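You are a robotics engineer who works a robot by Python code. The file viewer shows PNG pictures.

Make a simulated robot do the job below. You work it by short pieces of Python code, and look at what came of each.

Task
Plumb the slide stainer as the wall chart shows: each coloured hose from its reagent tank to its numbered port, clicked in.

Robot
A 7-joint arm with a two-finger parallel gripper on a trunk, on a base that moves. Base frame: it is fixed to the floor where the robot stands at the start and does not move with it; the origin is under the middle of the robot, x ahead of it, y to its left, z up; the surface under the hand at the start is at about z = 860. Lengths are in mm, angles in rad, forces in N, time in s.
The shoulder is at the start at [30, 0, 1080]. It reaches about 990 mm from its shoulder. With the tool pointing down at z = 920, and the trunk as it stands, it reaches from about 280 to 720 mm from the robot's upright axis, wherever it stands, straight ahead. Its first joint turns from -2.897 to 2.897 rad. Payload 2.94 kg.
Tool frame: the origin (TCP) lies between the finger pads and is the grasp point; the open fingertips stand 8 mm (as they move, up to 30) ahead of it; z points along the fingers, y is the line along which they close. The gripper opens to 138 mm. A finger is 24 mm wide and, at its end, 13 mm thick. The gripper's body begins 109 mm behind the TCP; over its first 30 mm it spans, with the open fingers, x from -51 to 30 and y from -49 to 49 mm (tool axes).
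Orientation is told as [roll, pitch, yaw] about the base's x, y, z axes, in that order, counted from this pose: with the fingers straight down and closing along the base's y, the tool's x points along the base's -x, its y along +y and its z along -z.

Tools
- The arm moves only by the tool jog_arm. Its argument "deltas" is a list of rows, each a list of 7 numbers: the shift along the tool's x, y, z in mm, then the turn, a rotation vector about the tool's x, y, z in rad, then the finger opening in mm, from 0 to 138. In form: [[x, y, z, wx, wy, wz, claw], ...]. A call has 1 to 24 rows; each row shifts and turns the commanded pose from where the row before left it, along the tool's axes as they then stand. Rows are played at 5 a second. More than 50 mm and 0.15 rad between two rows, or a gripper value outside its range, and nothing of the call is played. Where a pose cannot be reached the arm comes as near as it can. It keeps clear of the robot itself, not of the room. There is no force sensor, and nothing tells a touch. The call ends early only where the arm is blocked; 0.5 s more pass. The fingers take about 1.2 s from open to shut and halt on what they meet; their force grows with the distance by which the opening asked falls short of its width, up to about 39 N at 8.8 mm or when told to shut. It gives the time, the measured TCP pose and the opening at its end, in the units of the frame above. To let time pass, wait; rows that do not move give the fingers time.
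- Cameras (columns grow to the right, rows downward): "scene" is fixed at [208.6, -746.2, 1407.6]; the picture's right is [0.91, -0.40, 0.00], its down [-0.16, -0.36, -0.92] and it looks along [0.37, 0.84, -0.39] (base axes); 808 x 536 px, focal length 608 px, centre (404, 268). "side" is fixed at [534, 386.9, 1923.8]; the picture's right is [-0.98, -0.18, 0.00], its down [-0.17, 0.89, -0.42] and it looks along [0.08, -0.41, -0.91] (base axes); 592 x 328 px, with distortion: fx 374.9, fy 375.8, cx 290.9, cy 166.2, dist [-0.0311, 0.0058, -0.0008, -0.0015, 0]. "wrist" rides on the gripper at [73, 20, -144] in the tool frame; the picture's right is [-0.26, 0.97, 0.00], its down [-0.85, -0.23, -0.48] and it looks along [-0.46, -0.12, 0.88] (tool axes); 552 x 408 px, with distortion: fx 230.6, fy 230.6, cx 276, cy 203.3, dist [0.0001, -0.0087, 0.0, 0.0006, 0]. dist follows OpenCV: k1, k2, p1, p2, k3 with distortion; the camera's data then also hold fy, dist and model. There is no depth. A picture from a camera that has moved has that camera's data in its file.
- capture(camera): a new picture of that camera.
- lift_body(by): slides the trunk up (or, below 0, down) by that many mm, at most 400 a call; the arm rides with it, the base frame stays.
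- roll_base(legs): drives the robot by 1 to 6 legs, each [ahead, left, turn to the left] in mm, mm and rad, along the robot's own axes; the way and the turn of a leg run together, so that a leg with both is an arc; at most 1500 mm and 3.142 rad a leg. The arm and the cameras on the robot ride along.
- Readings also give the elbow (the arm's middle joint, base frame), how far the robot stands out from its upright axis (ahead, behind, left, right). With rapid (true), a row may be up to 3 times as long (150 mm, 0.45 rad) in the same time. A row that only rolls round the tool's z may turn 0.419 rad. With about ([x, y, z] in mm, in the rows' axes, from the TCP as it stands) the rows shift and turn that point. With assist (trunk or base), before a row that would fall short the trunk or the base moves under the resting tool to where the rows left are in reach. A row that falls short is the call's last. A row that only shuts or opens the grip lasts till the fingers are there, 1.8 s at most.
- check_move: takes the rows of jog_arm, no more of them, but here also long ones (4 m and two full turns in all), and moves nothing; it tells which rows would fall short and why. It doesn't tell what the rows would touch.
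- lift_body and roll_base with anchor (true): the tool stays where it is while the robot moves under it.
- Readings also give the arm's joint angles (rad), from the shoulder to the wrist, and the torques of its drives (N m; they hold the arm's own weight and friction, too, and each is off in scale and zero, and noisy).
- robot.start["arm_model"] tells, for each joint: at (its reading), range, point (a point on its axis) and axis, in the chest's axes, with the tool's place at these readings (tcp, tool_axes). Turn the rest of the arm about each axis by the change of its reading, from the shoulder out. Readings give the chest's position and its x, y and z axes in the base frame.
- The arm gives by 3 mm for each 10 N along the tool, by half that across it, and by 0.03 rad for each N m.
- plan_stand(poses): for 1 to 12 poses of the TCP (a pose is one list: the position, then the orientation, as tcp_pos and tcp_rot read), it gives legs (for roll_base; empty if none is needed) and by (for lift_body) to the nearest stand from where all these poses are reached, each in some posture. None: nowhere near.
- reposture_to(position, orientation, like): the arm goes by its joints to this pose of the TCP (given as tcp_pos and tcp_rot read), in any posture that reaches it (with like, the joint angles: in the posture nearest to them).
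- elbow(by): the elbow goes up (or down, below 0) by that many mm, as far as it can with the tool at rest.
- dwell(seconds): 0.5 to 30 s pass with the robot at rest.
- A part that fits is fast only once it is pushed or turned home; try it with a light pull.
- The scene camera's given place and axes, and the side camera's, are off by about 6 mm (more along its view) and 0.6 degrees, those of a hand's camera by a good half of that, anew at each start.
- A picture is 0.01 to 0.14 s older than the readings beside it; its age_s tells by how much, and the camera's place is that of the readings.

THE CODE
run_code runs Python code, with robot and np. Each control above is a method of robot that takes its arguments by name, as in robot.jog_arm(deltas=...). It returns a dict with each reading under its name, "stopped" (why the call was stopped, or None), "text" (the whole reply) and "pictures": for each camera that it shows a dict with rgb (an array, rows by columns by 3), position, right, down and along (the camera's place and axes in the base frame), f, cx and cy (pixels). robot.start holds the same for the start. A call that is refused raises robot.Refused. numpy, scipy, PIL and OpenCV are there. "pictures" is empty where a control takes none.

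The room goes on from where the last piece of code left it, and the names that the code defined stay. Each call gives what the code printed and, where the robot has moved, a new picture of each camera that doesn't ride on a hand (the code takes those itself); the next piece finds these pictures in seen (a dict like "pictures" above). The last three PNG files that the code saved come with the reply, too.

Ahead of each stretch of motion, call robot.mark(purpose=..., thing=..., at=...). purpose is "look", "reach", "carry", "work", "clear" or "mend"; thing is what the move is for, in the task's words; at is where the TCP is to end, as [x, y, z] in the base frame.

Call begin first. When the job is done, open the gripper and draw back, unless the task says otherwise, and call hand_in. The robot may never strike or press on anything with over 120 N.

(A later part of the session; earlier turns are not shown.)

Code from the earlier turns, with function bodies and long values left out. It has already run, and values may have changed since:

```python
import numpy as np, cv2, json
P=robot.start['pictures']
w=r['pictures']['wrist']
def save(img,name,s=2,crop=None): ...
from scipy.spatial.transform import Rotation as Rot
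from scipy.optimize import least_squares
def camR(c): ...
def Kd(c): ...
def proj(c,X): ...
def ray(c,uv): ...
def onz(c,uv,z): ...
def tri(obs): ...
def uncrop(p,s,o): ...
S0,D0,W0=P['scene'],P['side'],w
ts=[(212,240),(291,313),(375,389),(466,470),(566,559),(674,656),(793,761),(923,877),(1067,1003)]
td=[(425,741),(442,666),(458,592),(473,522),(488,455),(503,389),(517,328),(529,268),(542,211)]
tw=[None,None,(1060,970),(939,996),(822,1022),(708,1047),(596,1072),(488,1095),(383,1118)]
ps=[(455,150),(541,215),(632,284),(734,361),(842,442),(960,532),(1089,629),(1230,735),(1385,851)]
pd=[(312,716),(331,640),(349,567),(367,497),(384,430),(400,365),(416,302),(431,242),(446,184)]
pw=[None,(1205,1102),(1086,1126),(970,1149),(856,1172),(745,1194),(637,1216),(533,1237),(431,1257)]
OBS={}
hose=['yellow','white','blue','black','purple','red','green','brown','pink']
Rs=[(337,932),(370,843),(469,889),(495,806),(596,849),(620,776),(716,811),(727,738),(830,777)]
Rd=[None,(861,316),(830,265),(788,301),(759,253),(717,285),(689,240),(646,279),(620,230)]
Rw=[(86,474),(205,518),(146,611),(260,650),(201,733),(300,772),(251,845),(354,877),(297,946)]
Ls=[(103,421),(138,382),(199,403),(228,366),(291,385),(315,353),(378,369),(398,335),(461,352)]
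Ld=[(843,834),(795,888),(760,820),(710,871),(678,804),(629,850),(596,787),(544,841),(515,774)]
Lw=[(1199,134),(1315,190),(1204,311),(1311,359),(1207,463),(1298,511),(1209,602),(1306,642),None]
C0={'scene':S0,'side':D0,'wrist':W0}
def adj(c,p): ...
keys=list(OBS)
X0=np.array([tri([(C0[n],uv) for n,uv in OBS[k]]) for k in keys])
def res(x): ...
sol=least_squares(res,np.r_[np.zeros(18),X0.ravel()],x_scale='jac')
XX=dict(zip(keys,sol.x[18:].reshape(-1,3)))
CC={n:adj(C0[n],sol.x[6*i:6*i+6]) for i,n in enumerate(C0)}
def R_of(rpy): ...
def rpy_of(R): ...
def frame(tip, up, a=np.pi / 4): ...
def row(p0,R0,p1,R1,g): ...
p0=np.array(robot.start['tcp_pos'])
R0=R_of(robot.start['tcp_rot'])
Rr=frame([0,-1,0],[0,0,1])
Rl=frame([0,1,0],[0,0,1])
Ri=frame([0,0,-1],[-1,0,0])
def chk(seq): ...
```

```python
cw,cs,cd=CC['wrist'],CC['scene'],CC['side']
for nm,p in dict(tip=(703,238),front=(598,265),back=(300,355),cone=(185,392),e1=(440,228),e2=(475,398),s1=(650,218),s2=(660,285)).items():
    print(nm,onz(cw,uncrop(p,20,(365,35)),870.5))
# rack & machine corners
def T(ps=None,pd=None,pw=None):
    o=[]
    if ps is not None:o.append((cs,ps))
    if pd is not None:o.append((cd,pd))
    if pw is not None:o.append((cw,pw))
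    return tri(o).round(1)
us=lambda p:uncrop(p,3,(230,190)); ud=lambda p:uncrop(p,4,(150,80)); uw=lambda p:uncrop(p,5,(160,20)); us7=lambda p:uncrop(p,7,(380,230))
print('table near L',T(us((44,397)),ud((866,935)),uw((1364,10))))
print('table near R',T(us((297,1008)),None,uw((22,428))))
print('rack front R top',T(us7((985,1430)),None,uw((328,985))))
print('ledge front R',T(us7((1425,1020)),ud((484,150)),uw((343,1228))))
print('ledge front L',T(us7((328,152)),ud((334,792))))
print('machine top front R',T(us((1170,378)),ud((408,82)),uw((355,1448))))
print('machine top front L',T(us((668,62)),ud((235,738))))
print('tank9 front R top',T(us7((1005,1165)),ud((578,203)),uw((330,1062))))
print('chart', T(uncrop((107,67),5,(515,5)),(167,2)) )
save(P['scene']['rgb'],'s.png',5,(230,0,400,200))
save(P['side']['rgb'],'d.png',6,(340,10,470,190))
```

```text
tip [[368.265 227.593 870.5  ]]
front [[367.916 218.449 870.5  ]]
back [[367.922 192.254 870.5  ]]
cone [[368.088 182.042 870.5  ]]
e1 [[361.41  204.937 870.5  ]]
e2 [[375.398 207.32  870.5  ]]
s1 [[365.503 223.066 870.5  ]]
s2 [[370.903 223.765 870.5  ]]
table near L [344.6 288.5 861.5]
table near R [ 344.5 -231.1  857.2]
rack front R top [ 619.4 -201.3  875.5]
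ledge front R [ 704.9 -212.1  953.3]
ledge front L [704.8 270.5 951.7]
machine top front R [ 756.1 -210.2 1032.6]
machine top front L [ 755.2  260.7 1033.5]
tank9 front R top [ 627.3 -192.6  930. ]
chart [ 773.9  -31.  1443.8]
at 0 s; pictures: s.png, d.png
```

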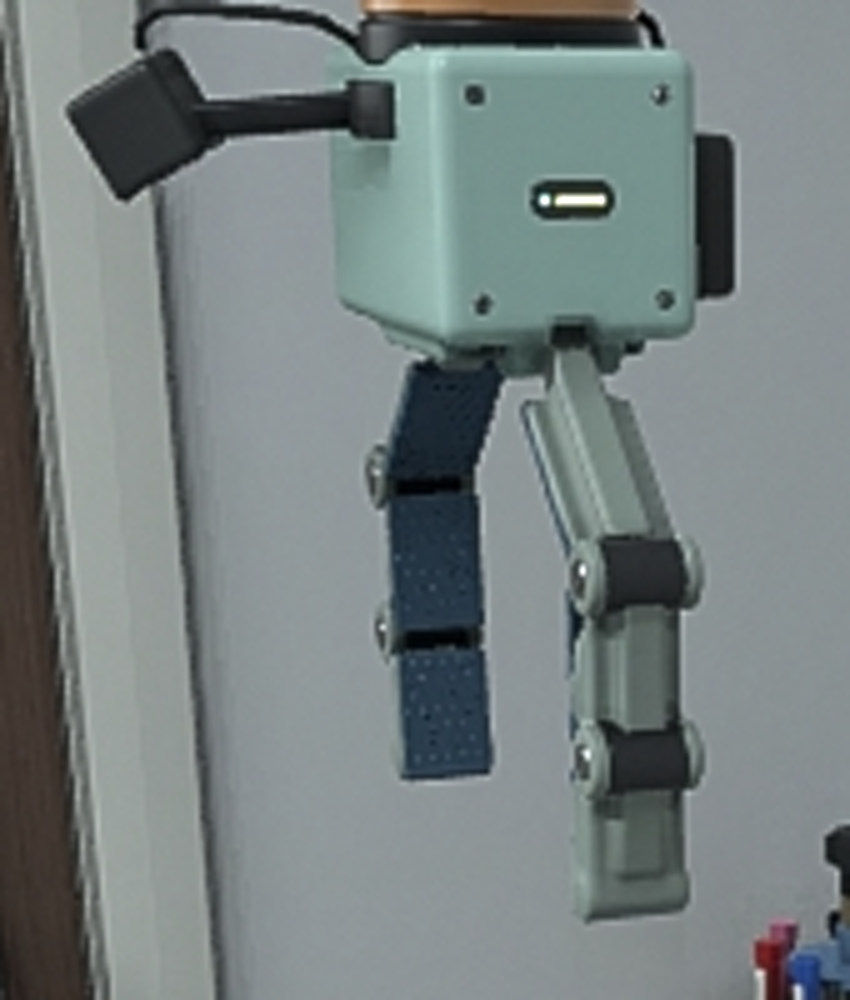

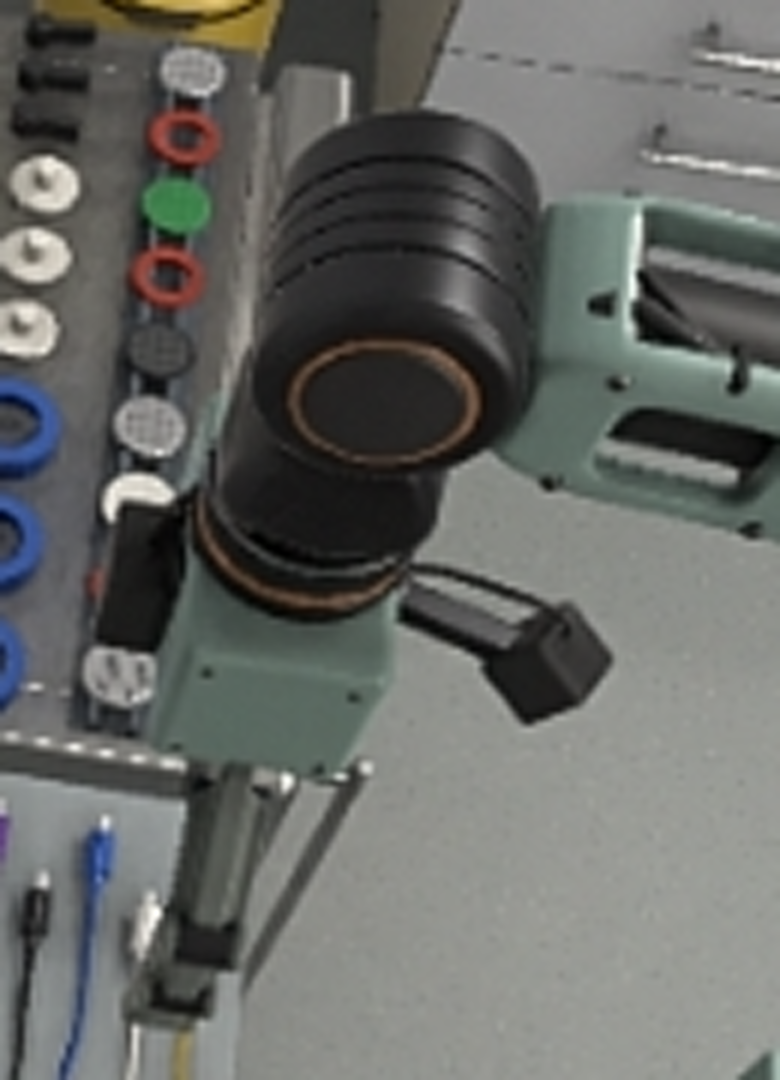

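```python
from scipy.interpolate import CubicSpline, PchipInterpolator
from scipy.spatial.transform import Slerp
import pickle,time
ST=dict(p=np.array([433.3,-13.7,1220.1]),R=R_of([0,0,0]),g=138.)
LOG=[]; WP=[]   # readings, wrist pictures
def meas(r): return np.array(r['tcp_pos'],float),R_of(r['tcp_rot'])
WP.append(dict(c=W0,p=p0,R=R0,tag='start'))
def plan(wps,step=40,astep=0.135,ease=True,gspan=(0,1),ref=np.array([0,0,28.]),nmin=1):
    # wps: list of (p,R,g). smooth path of the point ref through the waypoints
    pts=[(ST['p'],ST['R'],ST['g'])]+[(np.array(p,float),R,g) for p,R,g in wps]
    Q=np.array([p+R@ref for p,R,g in pts]); Rs=Rot.from_matrix([R for p,R,g in pts])
    d=[max(np.linalg.norm(Q[i+1]-Q[i])/step,(Rs[i].inv()*Rs[i+1]).magnitude()/astep,1e-3) for i in range(len(Q)-1)]
    t=np.r_[0,np.cumsum(d)]
    f=PchipInterpolator(t,Q); sl=Slerp(t,Rs)
    u=np.linspace(0,t[-1],600); q=f(u); rr=sl(u); M=rr.as_matrix(); pp=q-M@ref
    ds=np.maximum(np.linalg.norm(np.diff(pp,axis=0),axis=1)/step,(rr[:-1].inv()*rr[1:]).magnitude()/astep)+1e-9
    s=np.r_[0,np.cumsum(ds)]; L=s[-1]
    if ease and L>2:
        n=int(np.ceil(L+1.1)); wv=np.ones(n); wv[0]=.55; wv[-1]=.35
    else:
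        n=max(nmin,int(np.ceil(L))); wv=np.ones(n)
    sk=np.cumsum(wv)/wv.sum()*L; uk=np.clip(np.interp(sk,s,u),0,t[-1]); uk[-1]=t[-1]
    gs=np.interp(uk,t,[g for p,R,g in pts])
    out=[]
    for k in range(n):
        R=sl(uk[k]).as_matrix(); out.append((f(uk[k])-R@ref,R,float(gs[k])))
    return out
def rows_of(path):
    rows=[];p,R=ST['p'],ST['R']
    for q,Q,g in path: rows.append([float(v) for v in row(p,R,q,Q,g)]);p,R=q,Q
    return rows
def play(path,quiet=False):
    global last
    for i in range(0,len(path),24):
        seg=path[i:i+24]; r=robot.jog_arm(deltas=rows_of(seg)); last=r
        ST['p'],ST['R'],ST['g']=seg[-1]
        pm,Rm=meas(r); LOG.append((dict(ST),{k:v for k,v in r.items() if k!='pictures'}))
        if not quiet or r['stopped']: print('t',r['time'],'n',len(seg),'tcp',pm,'err',(pm-ST['p']).round(1),Rot.from_matrix(Rm@ST['R'].T).as_rotvec().round(3),'gap',r['finger_gap'],'stop',r['stopped'],'chest',r['chest position'][2])
        if r['stopped']: print(r['text']); raise RuntimeError('stopped')
    return r
def check(path):
    for i in [0]:
        print(len(path),robot.check_move(deltas=rows_of(path[:24]))['text'])
def snap(tag=''):
    c=robot.capture(camera='wrist')['pictures']['wrist']; p,R=meas(last)
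    WP.append(dict(c=c,p=p,R=R,tag=tag,cp=ST['p'].copy(),cR=ST['R'].copy())); return c
TIPZ=30.
def grip_geom(a,clear=1.0,front=4.3,rad=7.5):
    # stem tip of the plug in the tool frame, and its axis
    t=np.array([np.sin(a),0,np.cos(a)]);u=np.array([np.cos(a),0,-np.sin(a)])
    h=np.array([-12,0,TIPZ])@u+(rad-clear); s=np.array([12,0,TIPZ])@t+front+10
    return s*t+h*u,t
a=np.radians(53); ln=np.radians(4)
up=np.array([-np.sin(ln),0,np.cos(ln)])
Rg=frame([0,-1,0],up,a); tipT,axT=grip_geom(a)
tipW=np.array([595,-210.2,867.5])
pg=tipW-Rg@tipT
pre=pg+up*45+np.array([-3,12,0])
path=plan([(pre+np.array([-25,25,90]),Rg,24),(pre,Rg,24)])
print(pg,pre,len(path)); check(path)
robot.mark(purpose='reach',thing='pink hose, tank end',at=list(pg))
play(path)
print(last['text'])
c=snap('pinkR pre'); save(c['rgb'],'w.png',3)
```

```text
[ 593.278 -168.262  892.121] [ 587.139 -156.262  937.011] 16
16 every row is in reach
t 3.7 n 16 tcp [ 585.  -157.8  935.6] err [-2.1 -1.5 -1.4] [-0.002  0.004 -0.006] gap 24.3 stop None chest 1079.4
time: 3.7
tcp_pos: [585.0, -157.8, 935.6]
tcp_rot: [-0.083, 0.646, 1.515]
finger_gap: 24.3
joint angles: [-0.07, 0.654, -0.082, 1.59, -0.74, 0.988, -1.087]
joint torques: [0.02, -18.0, -0.88, -7.38, -0.96, 0.31, 0.01]
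elbow: [275.6, 13.9, 1344.1]
joints allow a turn about the tool's z of: [5.236, -2.094]
trunk travel left (down, up): [-300.0, 154.0]
robot x, y, heading: [2.1, -2.0, 0.006]
stands out: [627.0, 283.0, 283.0, 283.0]
chest position: [-0.0, -1.3, 1079.4]
chest axes: [[1.0, 0.0, 0.0], [0.0, 1.0, 0.0], [0.0, 0.0, 1.0]]
at 4 s; pictures: scene, side, w.png
```

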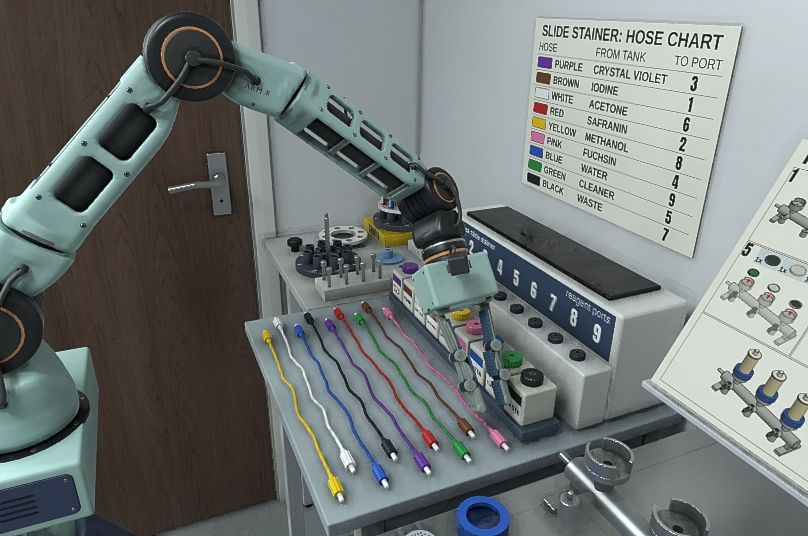

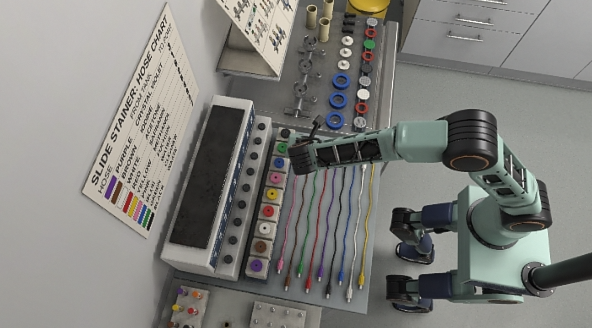

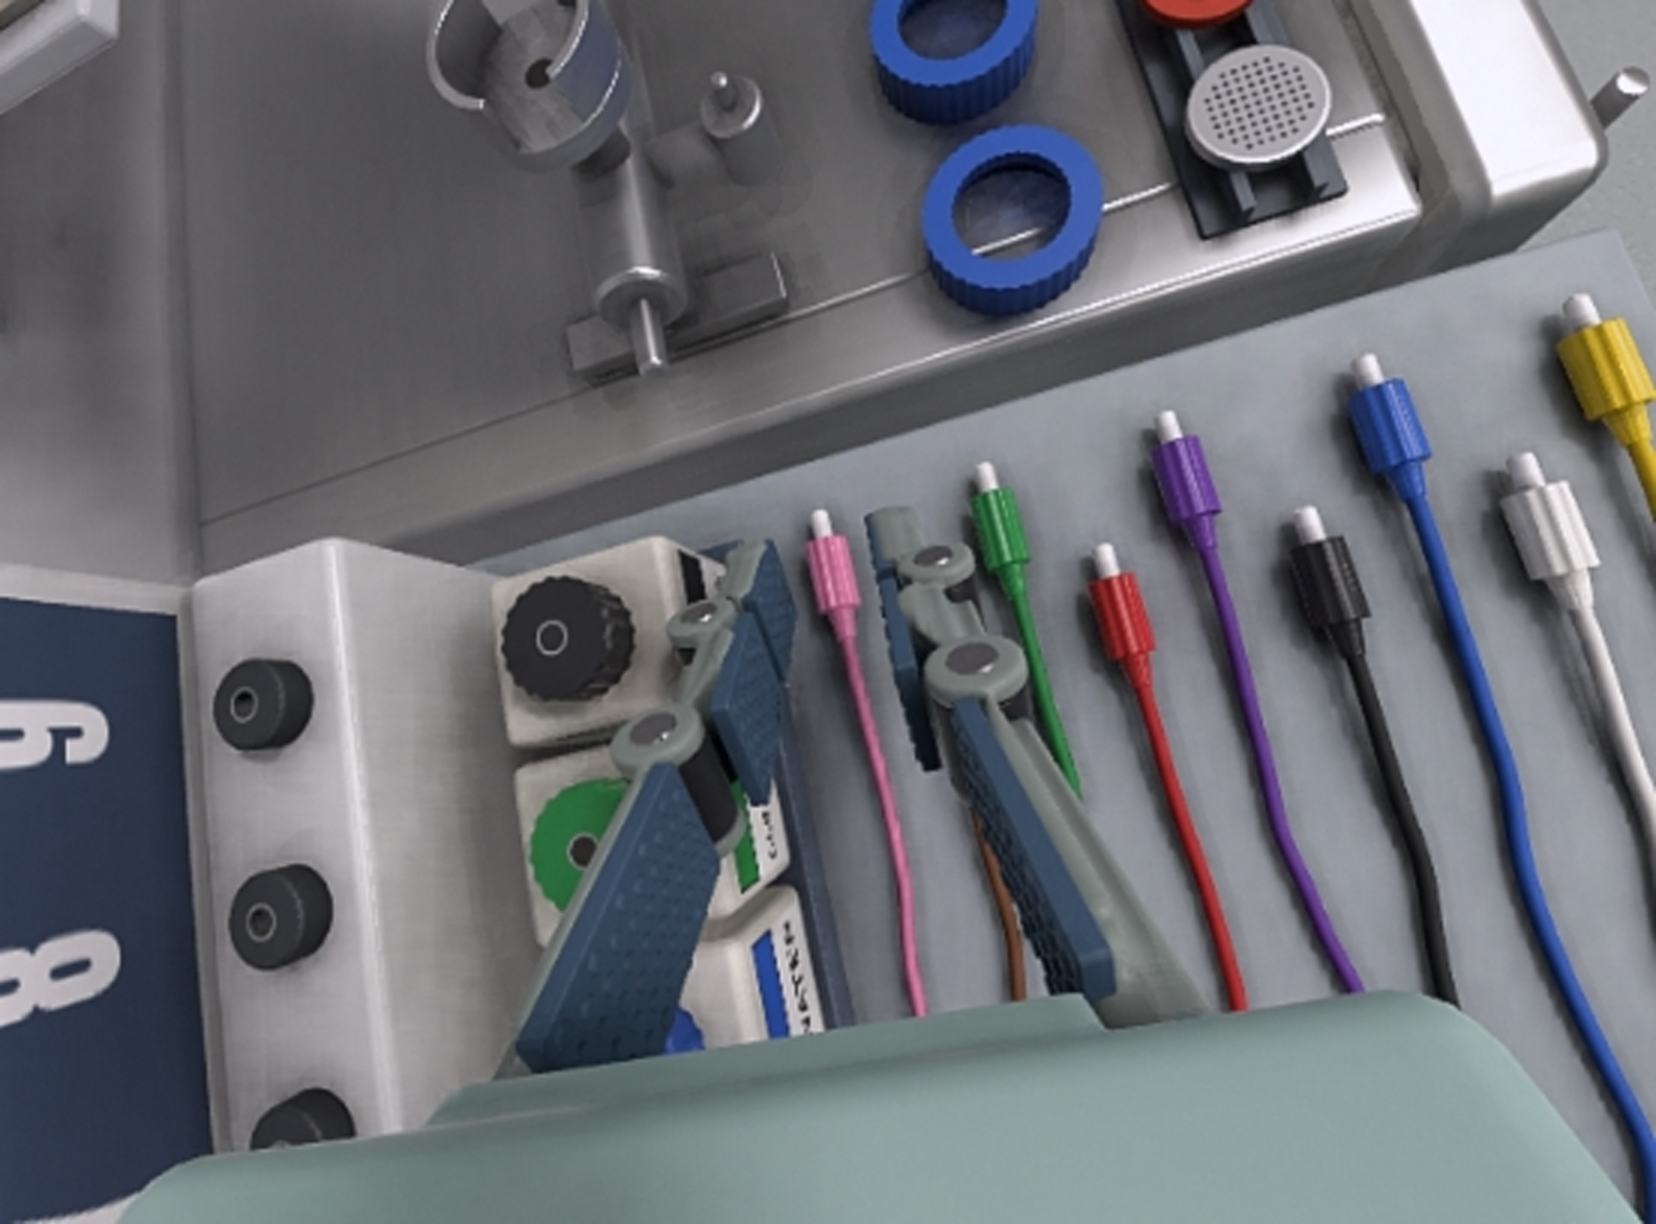

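```python
print({a:b for a,b in c.items() if a!='rgb'})
save(c['rgb'],'w.png',10,(230,140,400,270))
save(c['rgb'],'w2.png',8,(370,85,552,225))
save(seen['scene']['rgb'],'s.png',10,(430,330,560,460))
S1=seen['scene']
for k in WP:
    cc=k['c']; print(k['R'].T@(cc['position']-k['p']), (k['R'].T@camR(cc)).T.ravel())
```

```text
{'position': array([ 555.1, -128.2, 1095.6]), 'right': array([-0.952,  0.214, -0.221]), 'down': array([ 0.243,  0.963, -0.114]), 'along': array([ 0.188, -0.163, -0.969]), 'f': 230.6, 'cx': 276.0, 'cy': 203.3, 'fy': 230.6, 'dist': array([ 0.   , -0.009,  0.   ,  0.001,  0.   ]), 'model': 'radial', 'age_s': 0.11}
[  72.455   18.6   -145.073] [-0.263  0.965 -0.001 -0.848 -0.232 -0.477 -0.46  -0.124  0.879]
[  74.052   19.412 -146.662] [-0.261  0.965 -0.    -0.848 -0.229 -0.478 -0.462 -0.125  0.878]
at 4 s; pictures: w.png, w2.png, s.png
```

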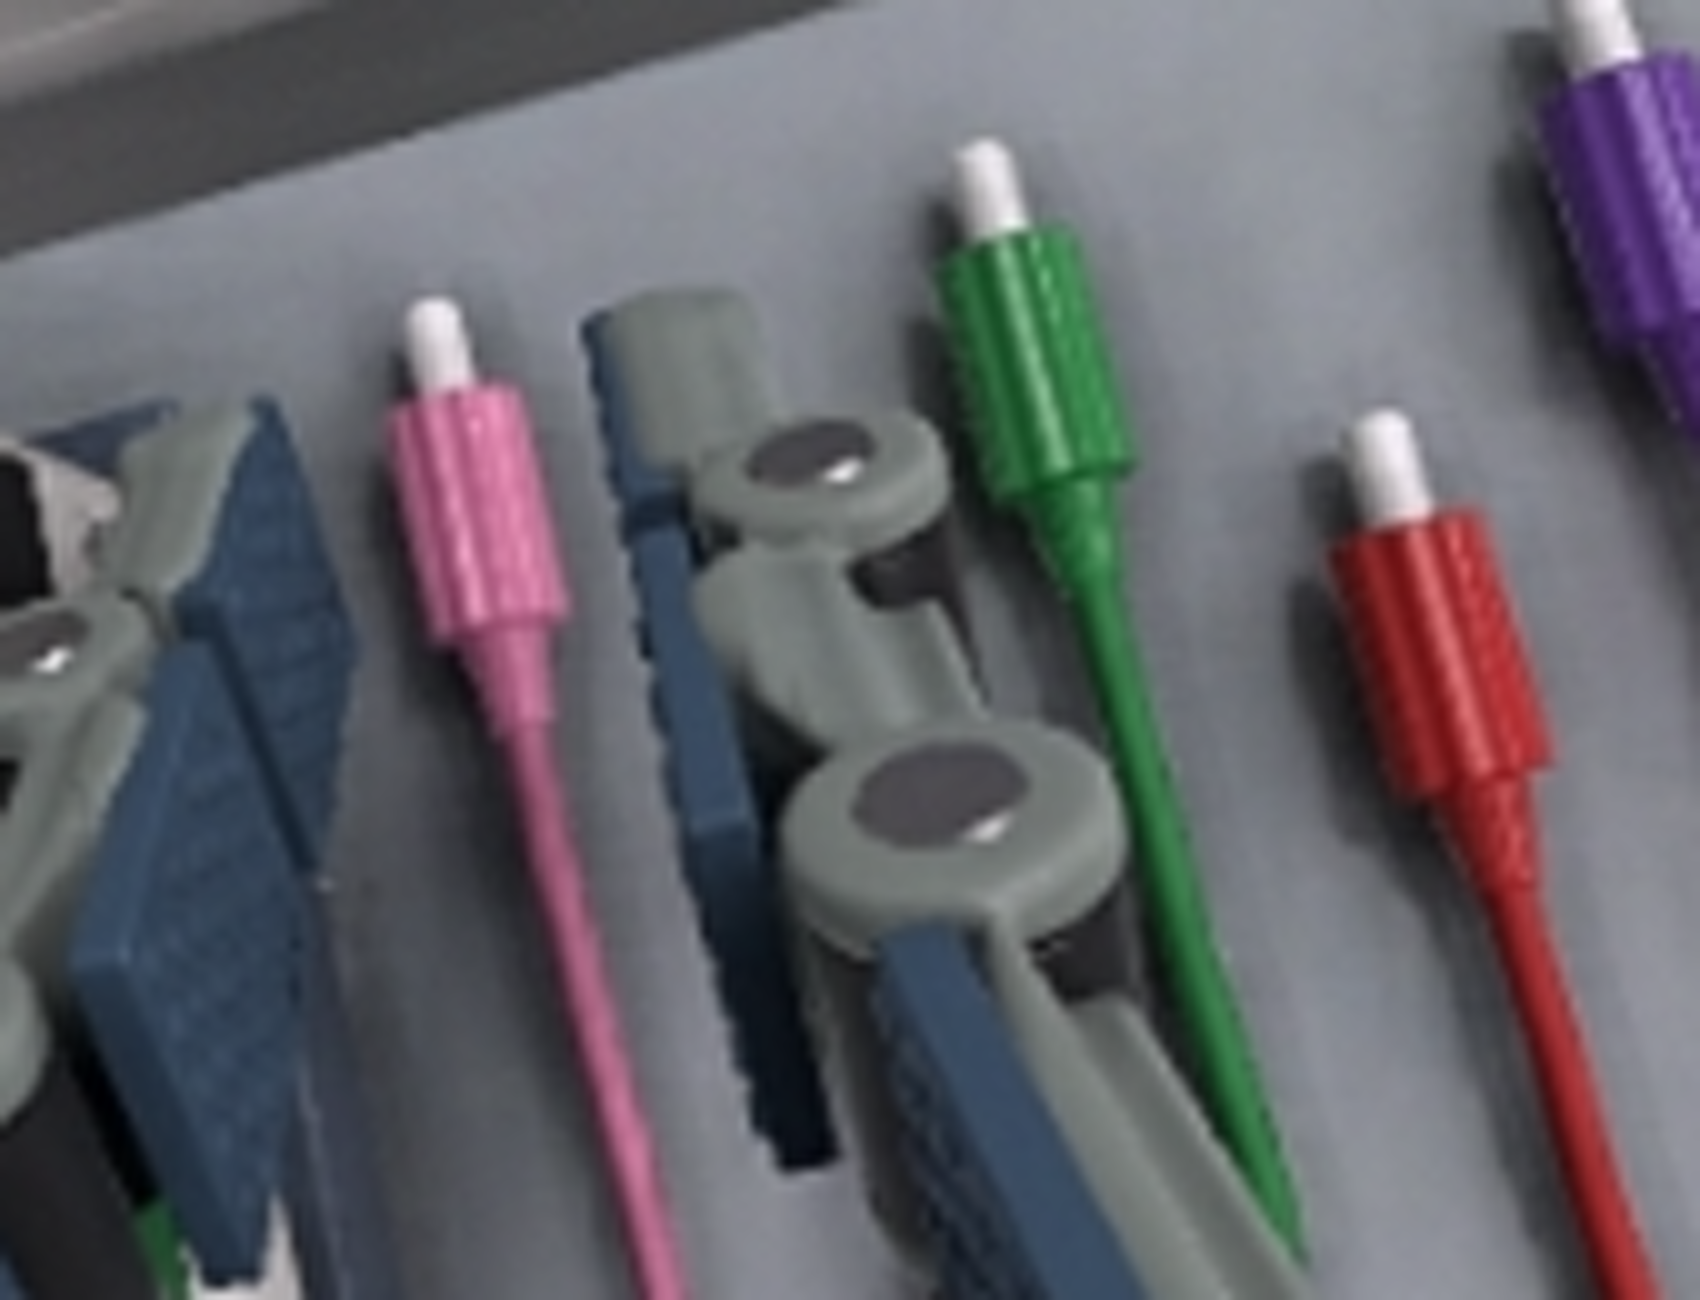

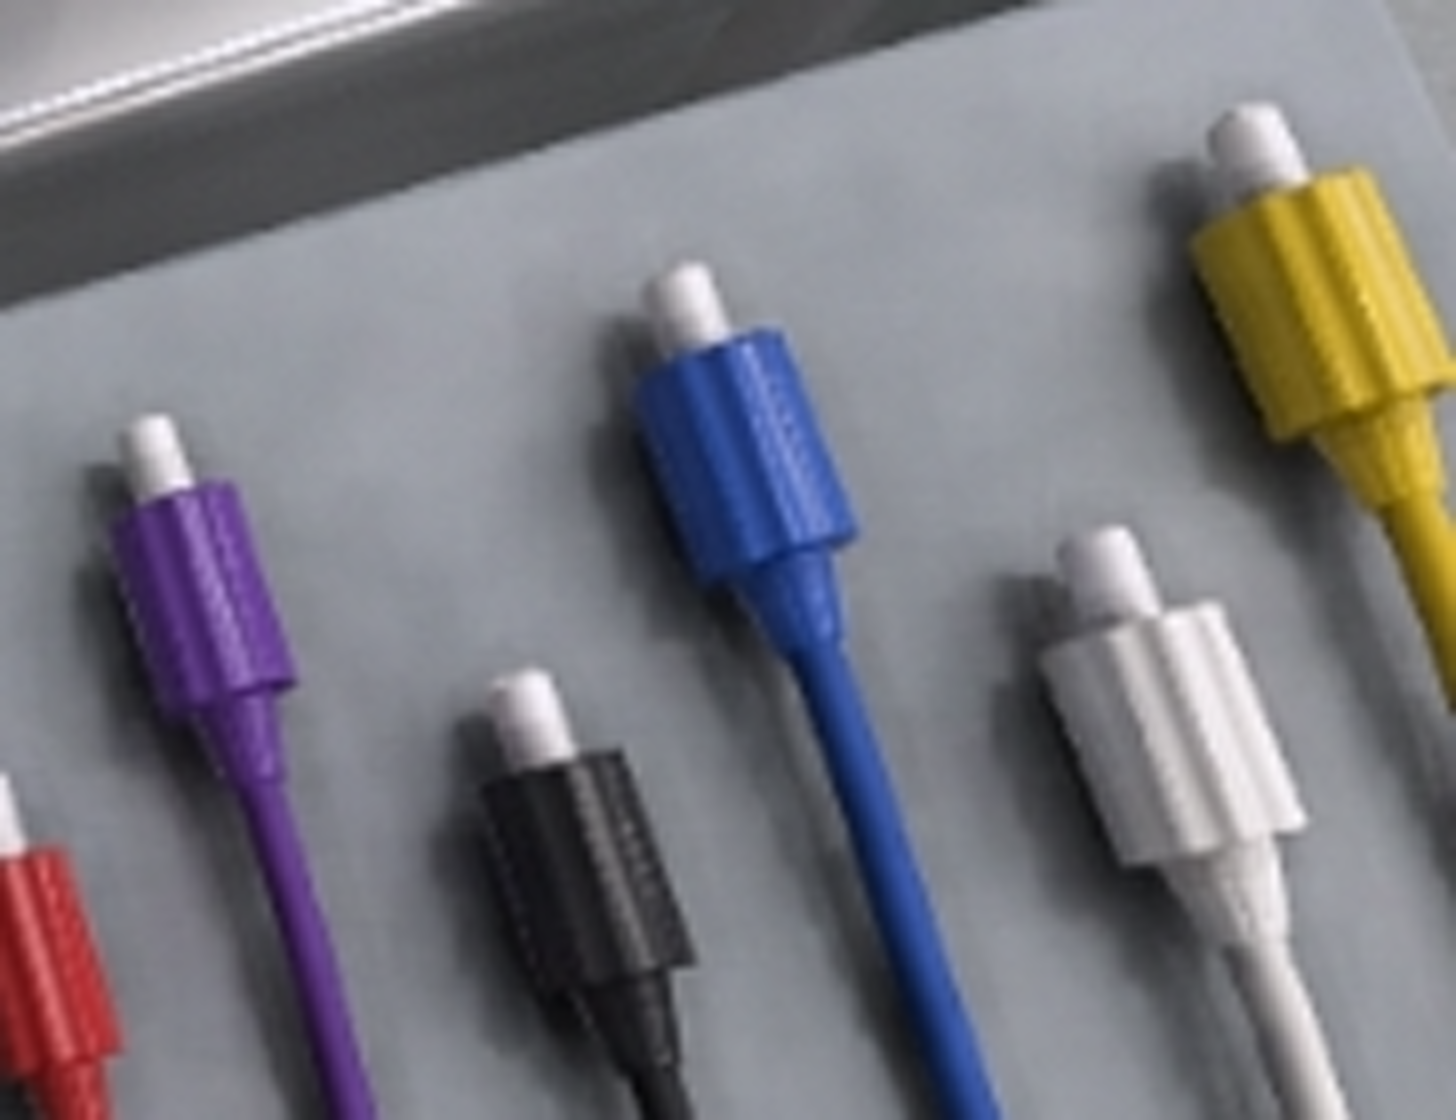

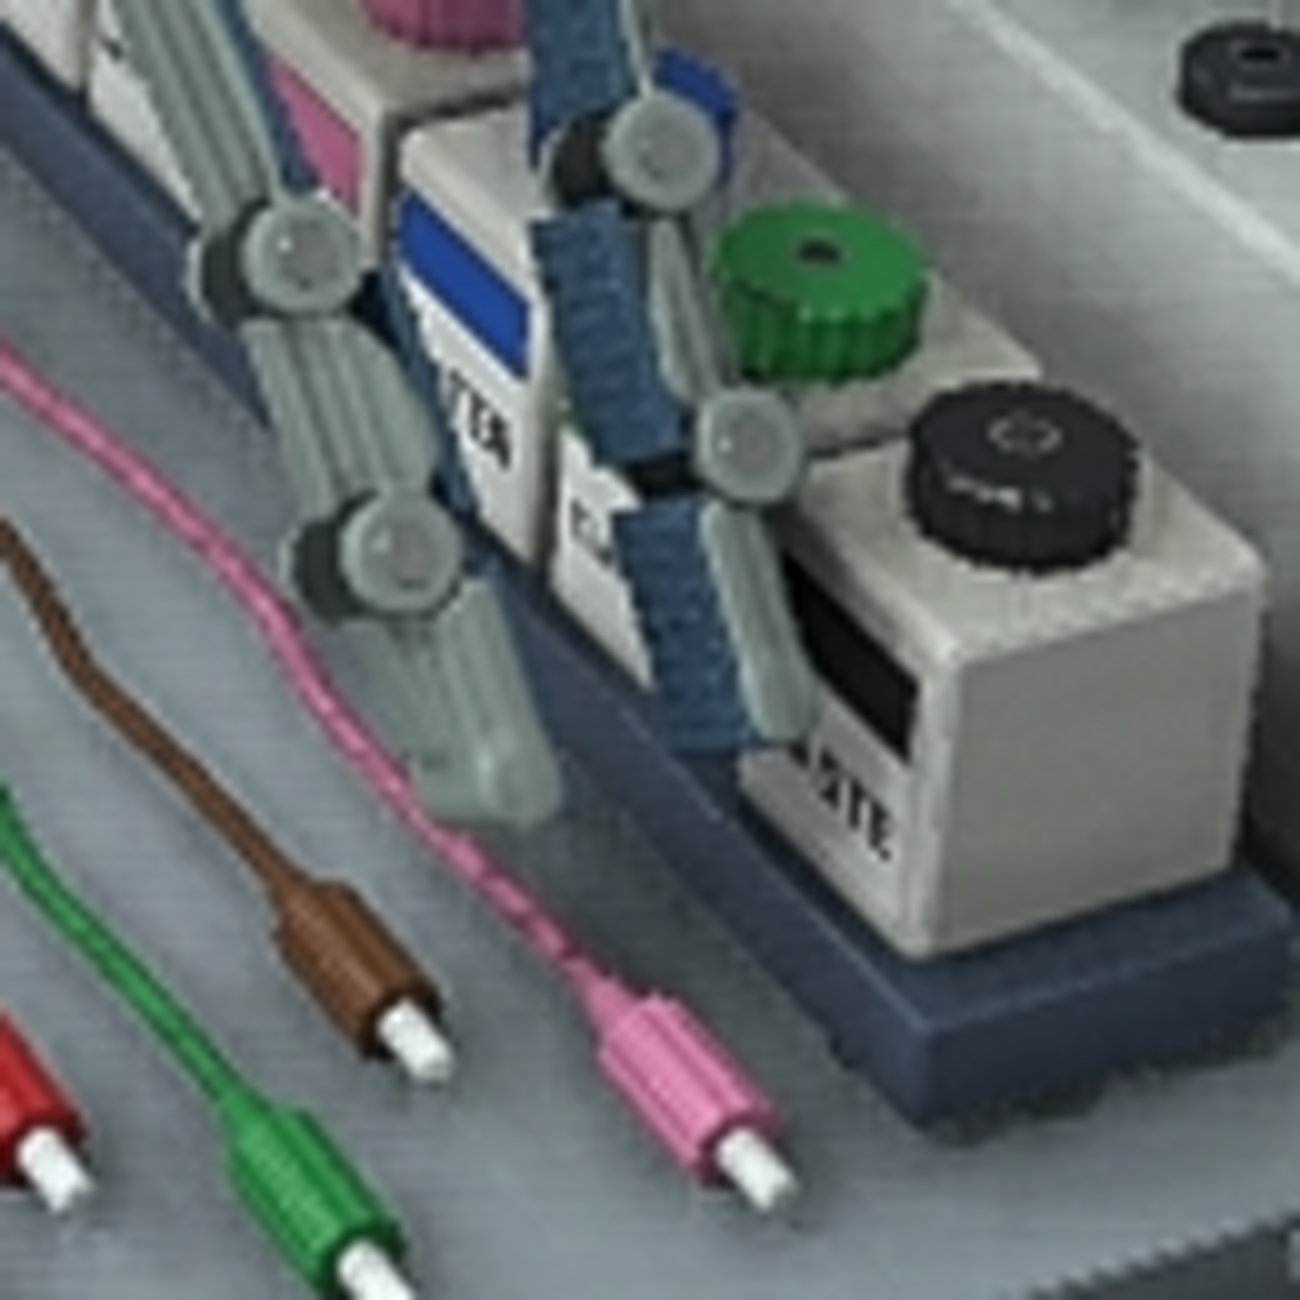

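```python
u1=lambda p:uncrop(p,10,(230,140)); u2=lambda p:uncrop(p,8,(370,85)); u3=lambda p:uncrop(p,3,(0,0)); u4=lambda p:uncrop(p,10,(430,330))
OB=[] # (cam key, landmark, uv, sigma)
for k in OBS:
    for n,uv in OBS[k]:
        OB.append((0 if n=='wrist' else n,k,uv,0.4 if k[0] in 'tp' else 0.6))
for k,uv in dict(Rpink=u1((431,298)),Rgreen=u1((983,139)),Rred=u1((1380,410)),Rpurple=u2((147,415)),Rblue=u2((676,263)),Rblack=u2((518,671)),Rwhite=u2((1092,529)),Ryellow=u2((1245,105)),
    t9=u3((552,637)),t8=u3((584,851)),p9=u3((243,705)),p8=u3((260,922))).items(): OB.append((1,k,uv,0.35))
# nominal mount
Rm0=np.array([[-0.262,0.965,0.],[-0.848,-0.2305,-0.4775],[-0.461,-0.1245,0.8785]]).T; u_,s_,v_=np.linalg.svd(Rm0); Rm0=u_@v_
tm0=np.array([73.,20,-144])
def wcam(c,he,dn=np.zeros(6)):
    c=dict(c); R=camR(c); pos=c['position']+R@he[:3]+dn[:3]; R=Rot.from_rotvec(dn[3:]).as_matrix()@R@Rot.from_rotvec(he[3:]).as_matrix()
    c['position']=pos; c['right'],c['down'],c['along']=R.T; return c
def world(x):
    # x: t0x,t0y,t0z,p0x,p0z,yaw,pitch,plugz, then plug xy
    W={}; e=np.array([np.sin(x[5]),-np.cos(x[5]),0]); n=np.array([np.cos(x[5]),np.sin(x[5]),0])
    for i in range(9):
        W['t%d'%(i+1)]=np.array(x[:3])+e*x[6]*(i-4); W['p%d'%(i+1)]=W['t%d'%(i+1)]+n*x[3]+[0,0,x[4]]
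    for j,k in enumerate([s+h for s in 'RL' for h in hose]): W[k]=np.array([x[8+2*j],x[9+2*j],x[7]])
    return W
xw0=np.r_[652.5,28.5,948,73.2,15.8,0,50.2,868.5,np.array([XX[s+h][:2] for s in 'RL' for h in hose]).ravel()]
def BA(sp=0.5,sr=0.0015,verbose=True):
    global HE,WLD,CS,CD,xw
    ids=sorted({o[0] for o in OB if not isinstance(o[0],str)}); grp={k:[o for o in OB if o[0]==k] for k in ids+['scene','side']}
    def cams(x):
        cs={'scene':adj(S0,x[:6]),'side':adj(D0,x[6:12])}
        for j,i in enumerate(ids): cs[i]=wcam(WP[i]['c'],x[12:18],x[62+6*j:68+6*j])
        return cs
    def f(x,split=False):
        cs=cams(x); W=world(x[18:62]); r=[]
        for k,g in grp.items():
            e=proj(cs[k],[W[o[1]] for o in g])-np.array([o[2] for o in g])
            if split: print(k,'rms px',np.sqrt((e**2).mean()).round(2),len(g), x[62+6*ids.index(k):68+6*ids.index(k)] if k in ids else '')
            r.append((e/np.array([o[3] for o in g])[:,None]).ravel())
        pr=np.array([4,4,4,.007,.007,.007]); r+= [x[:6]/pr,x[6:12]/pr,x[12:18]/(pr*.55),x[62:]/np.tile([sp]*3+[sr]*3,len(ids)),[(x[24]-50)/0.3]]
        return np.concatenate(r)
    s=least_squares(f,np.r_[np.zeros(18),xw0,np.zeros(6*len(ids))],x_scale='jac',loss='soft_l1',f_scale=2)
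    x=s.x; HE=x[12:18]; xw=x[18:62]; WLD=world(xw); cs=cams(x); CS,CD=cs['scene'],cs['side']
    if verbose:
        f(x,True); sd=np.sqrt(np.diag(np.linalg.inv(s.jac.T@s.jac)))
        print('cams',x[:12],'\nHE',HE,sd[12:18],'\nworld',xw[:8],sd[18:26])
    return cs
cs_=BA()
for h in hose: print(h,WLD['R'+h],WLD['L'+h])
cw=cs_[1]
# tool pose from the camera's given pose
def tool_from_cam(c):
    R=camR(c)@Rm0.T; return c['position']-R@tm0,R
pt,Rt=tool_from_cam(WP[1]['c']); print(pt,ST['p'],tool_from_cam(W0)[0])
for nm,a_,b_ in [('k1 near',(810,450),(400,552)),('k2 near',(940,793),(303,254)),('k1 far',(25,645),(750,442)),('padcorner far',(272,398),(755,745)),('padcorner far low',(358,640),(680,757))]:
    X=tri([(cw,u1(a_)),(CS,u4(b_))]); print(nm,Rt.T@(X-pt))
def on_toolplane(cw,pt,Rt,uv,ax,val):
    o=Rt.T@(cw['position']-pt); v=Rt.T@ray(cw,uv)[0]; return o+v*(val-o[ax])/v[ax]
print(on_toolplane(cw,pt,Rt,u1((272,398)),0,12),on_toolplane(cw,pt,Rt,u1((582,322)),0,12),on_toolplane(cw,pt,Rt,u1((358,640)),0,-12))
for nm,p in dict(tip=(431,298),fl=(387,412),fr=(522,385),bl=(432,643),br=(570,613),cone=(522,722),s1=(408,345),s2=(467,335)).items(): print(nm,onz(cw,u1(p),xw[7]))
```

```text
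0 rms px 0.18 32 [-0.045  0.032  0.107 -0.001 -0.     0.001]
1 rms px 0.11 12 [ 0.002 -0.183 -0.126  0.     0.    -0.001]
scene rms px 0.22 36 
side rms px 0.18 35 
cams [ 6.208 16.606 -3.484 -0.009 -0.002  0.004 -2.286  2.417  5.214 -0.006  0.001 -0.001] 
HE [ 0.113 -4.005  0.638 -0.001 -0.002 -0.001] [1.059 1.134 1.917 0.003 0.002 0.003] 
world [649.876  32.58  949.732  72.834  15.968   0.     49.931 871.098] [1.243 1.028 2.01  0.337 0.337 0.003 0.12  2.103]
yellow [ 367.094 -205.175  871.098] [367.036 229.489 871.098]
white [ 395.771 -164.863  871.098] [395.785 269.855 871.098]
blue [ 423.786 -205.164  871.098] [424.726 229.934 871.098]
black [ 452.338 -165.057  871.098] [452.883 269.366 871.098]
purple [ 480.446 -204.931  871.098] [481.381 229.98  871.098]
red [ 508.761 -169.267  871.098] [508.998 265.521 871.098]
green [ 536.828 -205.006  871.098] [538.029 229.494 871.098]
brown [ 564.993 -164.431  871.098] [566.247 269.911 871.098]
pink [ 593.669 -204.895  871.098] [594.159 230.095 871.098]
[ 585.399 -156.866  938.357] [ 587.139 -156.262  937.011] [ 433.715  -15.04  1221.099]
k1 near [14.025 26.546 -9.56 ]
k2 near [ 13.891  27.331 -49.419]
k1 far [ 13.893 -25.683  -9.526]
padcorner far [ 12.52  -12.921  27.56 ]
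padcorner far low [-10.39  -12.662  28.108]
[ 12.    -12.417  28.172] [12.    12.832 27.524] [-12.    -12.519  30.645]
tip [[ 593.776 -204.929  871.098]]
fl [[ 600.834 -194.542  871.098]]
fr [[ 586.618 -193.501  871.098]]
bl [[ 601.406 -170.151  871.098]]
br [[ 587.051 -169.638  871.098]]
cone [[ 594.195 -160.19   871.098]]
s1 [[ 597.183 -200.783  871.098]]
s2 [[ 590.979 -200.108  871.098]]
at 4 s; pictures: none, as the robot has not moved
```

```python
print('tank9 top front corner',tri([(cw,u3((664,538))),(CS,u4((950,650)))]), 'other',tri([(cw,u3((492,580))),(CS,u4((1262,562)))]))
print('tank bottom front',onz(CS,u4((920,952)),878.5),onz(CS,u4((740,785)),878.5),onz(cw,u3((790,868)),878.5),onz(cw,u3((824,1030)),878.5))
print('rack',tri([(cw,u1((172,400))),(CS,u4((930,1030)))]),onz(CS,u4((925,1122)),863.9),onz(cw,u3((848,1020)),878.5))
```

```text
tank9 top front corner [ 624.47  -188.448  935.462] other [ 673.572 -189.725  936.991]
tank bottom front [[ 632.675 -179.357  878.5  ]] [[ 630.101 -137.925  878.5  ]] [[626.579 -92.391 878.5  ]] [[626.117 -44.309 878.5  ]]
rack [ 620.096 -198.567  883.21 ] [[ 624.72  -194.673  863.9  ]] [[618.086 -46.196 878.5  ]]
at 4 s; pictures: none, as the robot has not moved
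```

```python
TIPZ=27.3; RAD=7.2
def grip_geom(a,clear=1.6,s0=14.3):
    t=np.array([np.sin(a),0,np.cos(a)]);u=np.array([np.cos(a),0,-np.sin(a)])
    h=np.array([-12,0,TIPZ])@u+(RAD-clear); s=np.array([12,0,TIPZ])@t+s0
    return s*t+h*u,t
ln=np.radians(5); up=np.array([-np.sin(ln),0,np.cos(ln)])
Rg=frame([0,-1,0],up,a); tipT,axT=grip_geom(a)
tipW=WLD['Rpink']+[-1.5,0,0]
off=pt-ST['p']; print(off,Rot.from_matrix(Rt@ST['R'].T).as_rotvec())
pg=tipW-Rg@tipT-off
robot.mark(purpose='reach',thing='pink hose, tank end',at=list(pg))
path=plan([(pg+up*20+[-1,0,0],Rg,21),(pg,Rg,21)],step=18)
play(path)
c=snap('pinkR at'); save(c['rgb'],'w.png',8,(200,120,400,290))
pt,Rt=tool_from_cam(c); print(pt-ST['p'],Rot.from_matrix(Rt@ST['R'].T).as_rotvec())
sc=robot.capture(camera='scene')['pictures']['scene']; save(sc['rgb'],'s.png',10,(430,340,560,470))
```

```text
[-1.74  -0.604  1.346] [-0.001  0.004 -0.005]
t 4.8 n 4 tcp [ 590.2 -166.4  892.7] err [-1.7 -2.4 -0.4] [-0.     0.001  0.002] gap 20.3 stop None chest 1079.4
[ 0.799 -1.552  1.065] [-0.002  0.004  0.002]
at 5 s; pictures: scene, side, w.png, s.png
```

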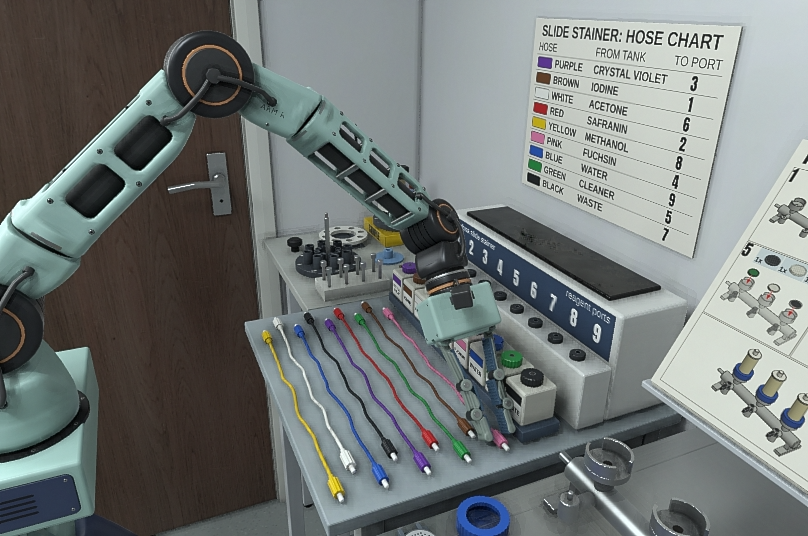

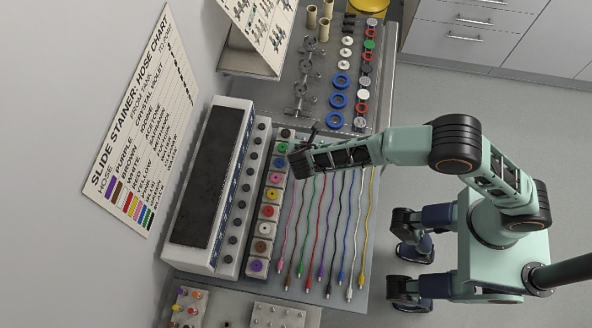

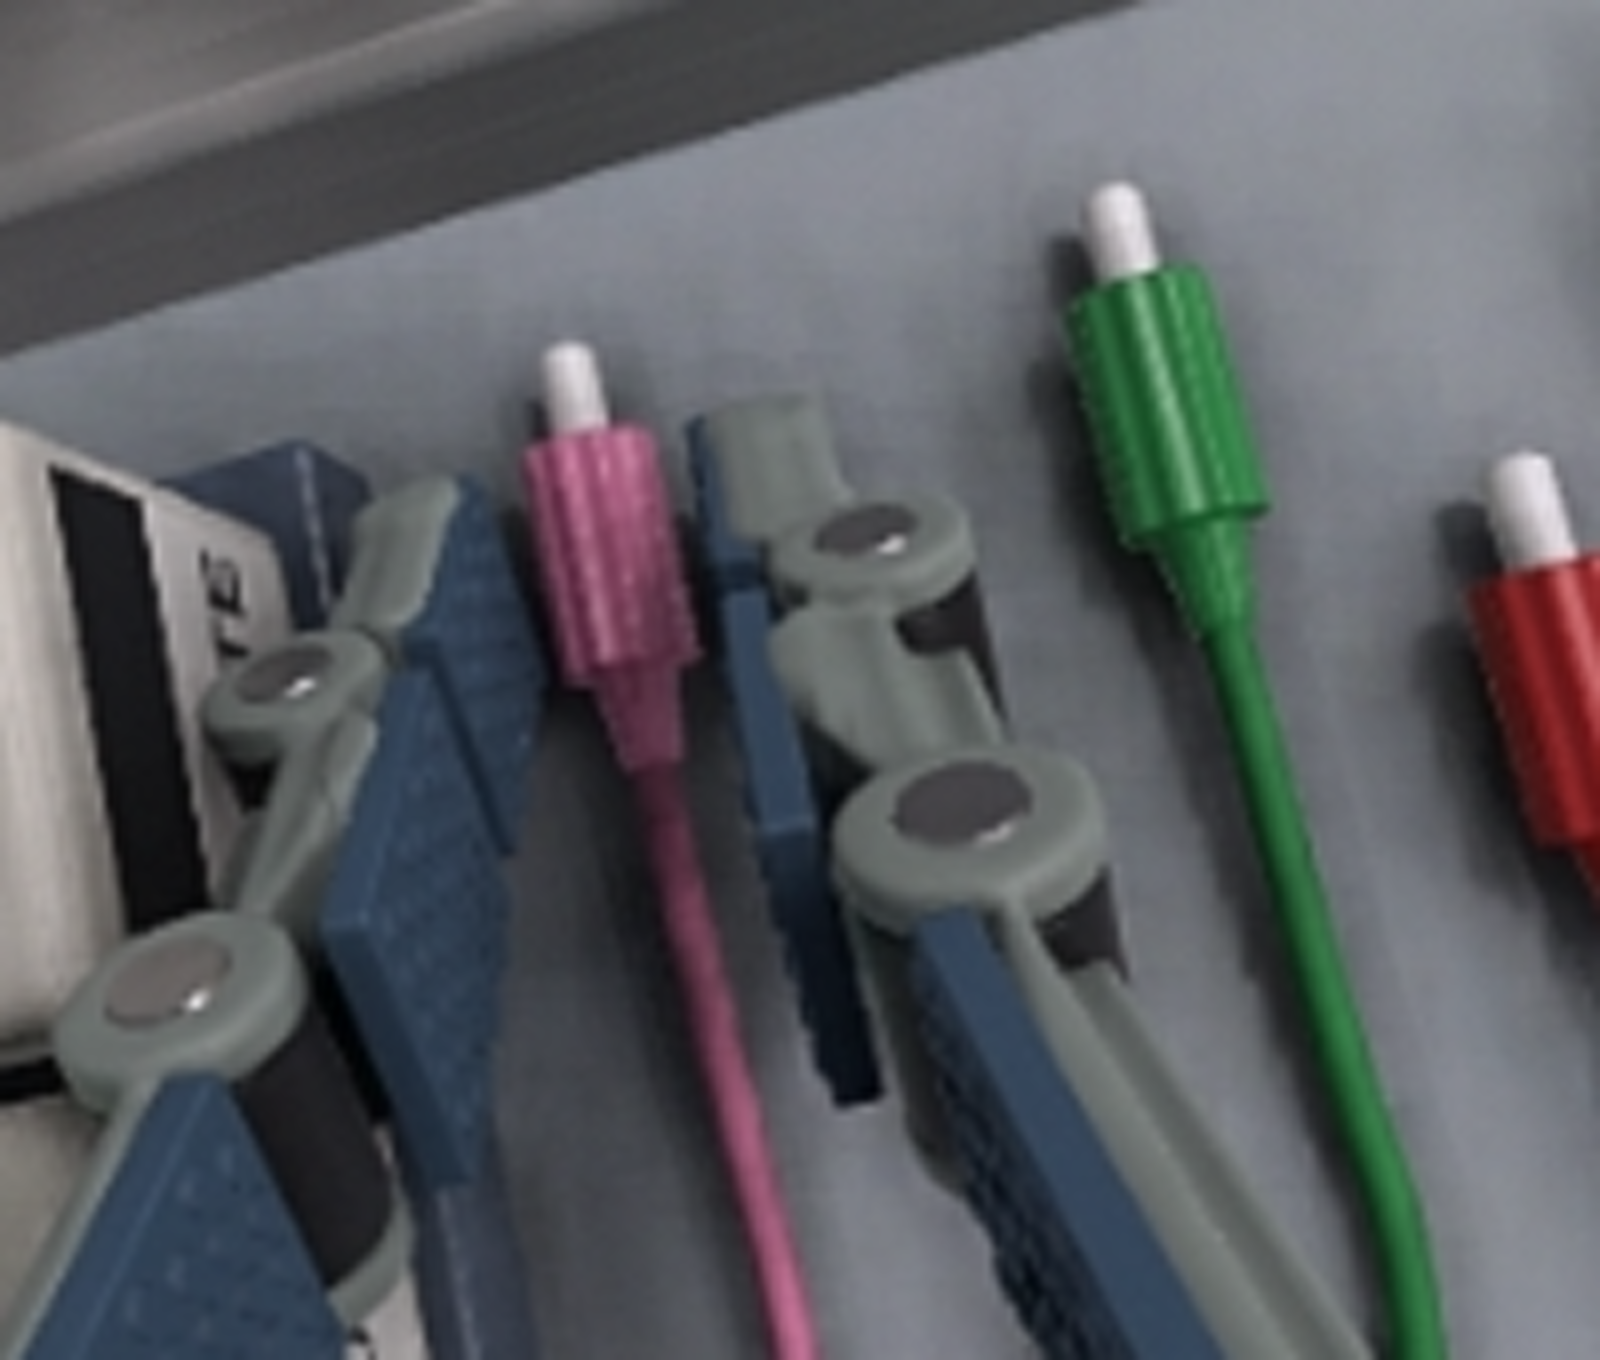

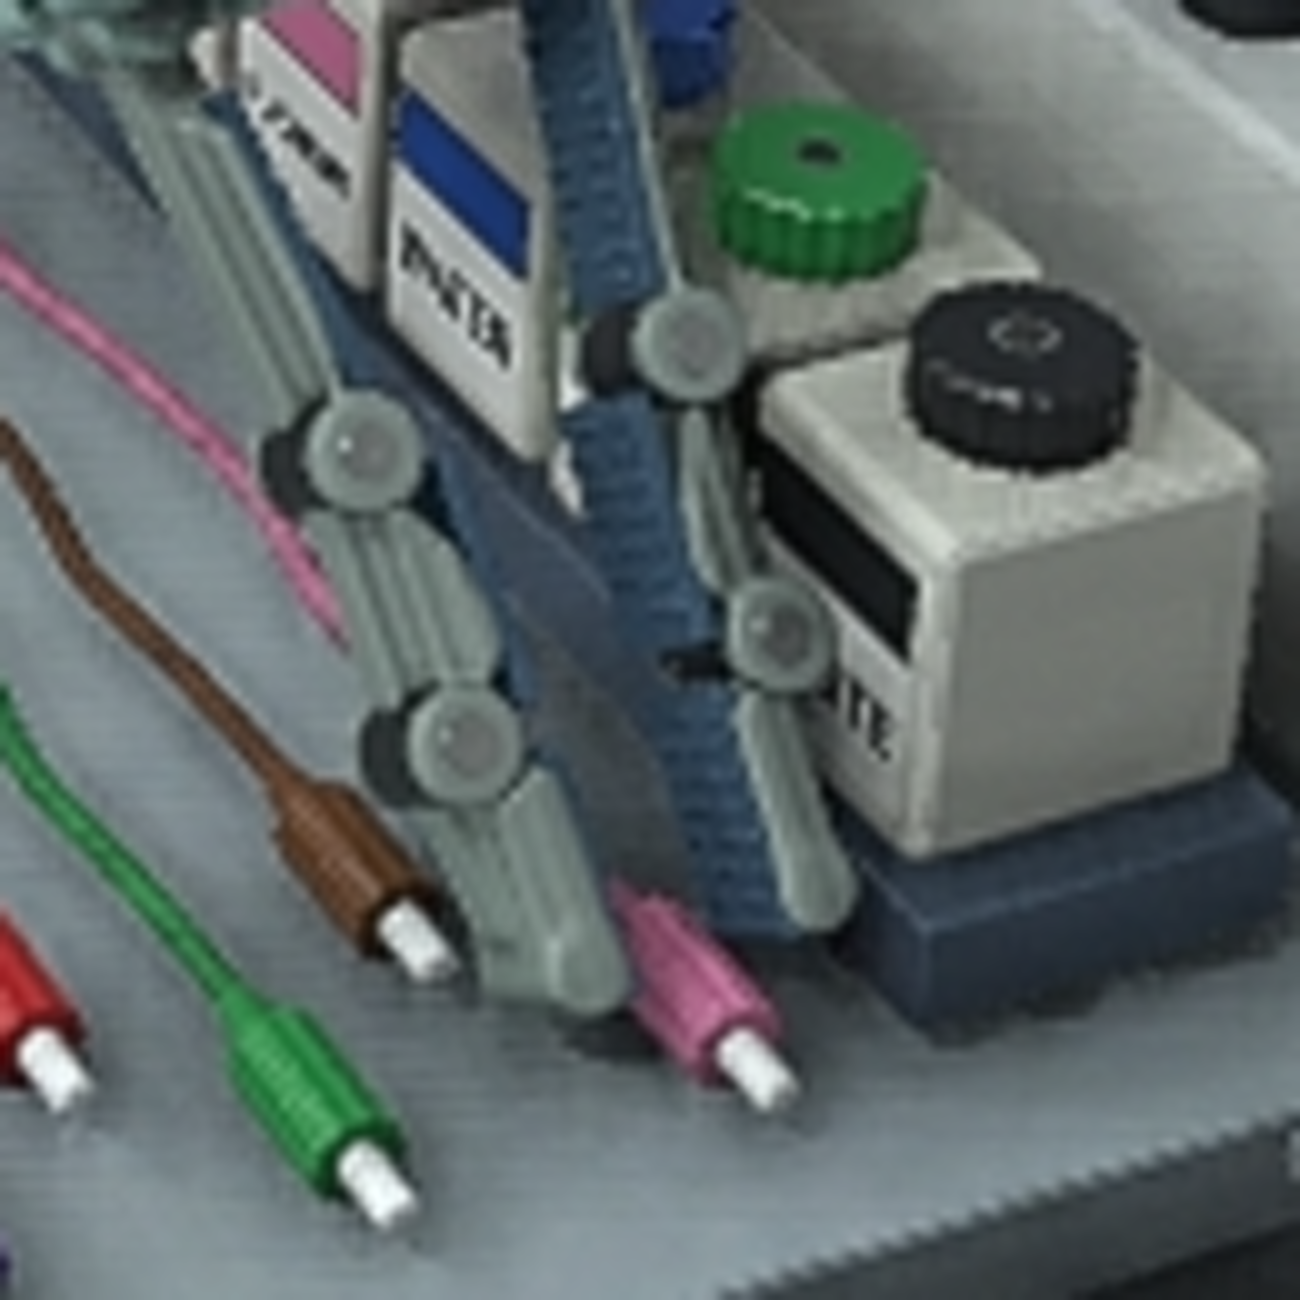

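```python
u1=lambda p:uncrop(p,8,(200,120))
for k,uv in dict(Rpink=u1((567,342)),Rgreen=u1((1112,182)),Rred=u1((1517,453))).items(): OB.append((2,k,uv,0.35))
def grip(g):
    return play([(ST['p'],ST['R'],g)])
grip(0)
c=snap('pinkR closed'); save(c['rgb'],'w.png',8,(200,120,400,290)); save(c['rgb'],'w2.png',3)
pt,Rt=tool_from_cam(c); print(pt-ST['p'],Rot.from_matrix(Rt@ST['R'].T).as_rotvec())
```

```text
t 5.7 n 1 tcp [ 590.  -166.3  892.6] err [-1.9 -2.3 -0.5] [-0.     0.001  0.002] gap 12.6 stop None chest 1079.4
[ 0.702 -1.542  0.964] [-0.002  0.004  0.002]
at 6 s; pictures: scene, side, w.png, w2.png
```

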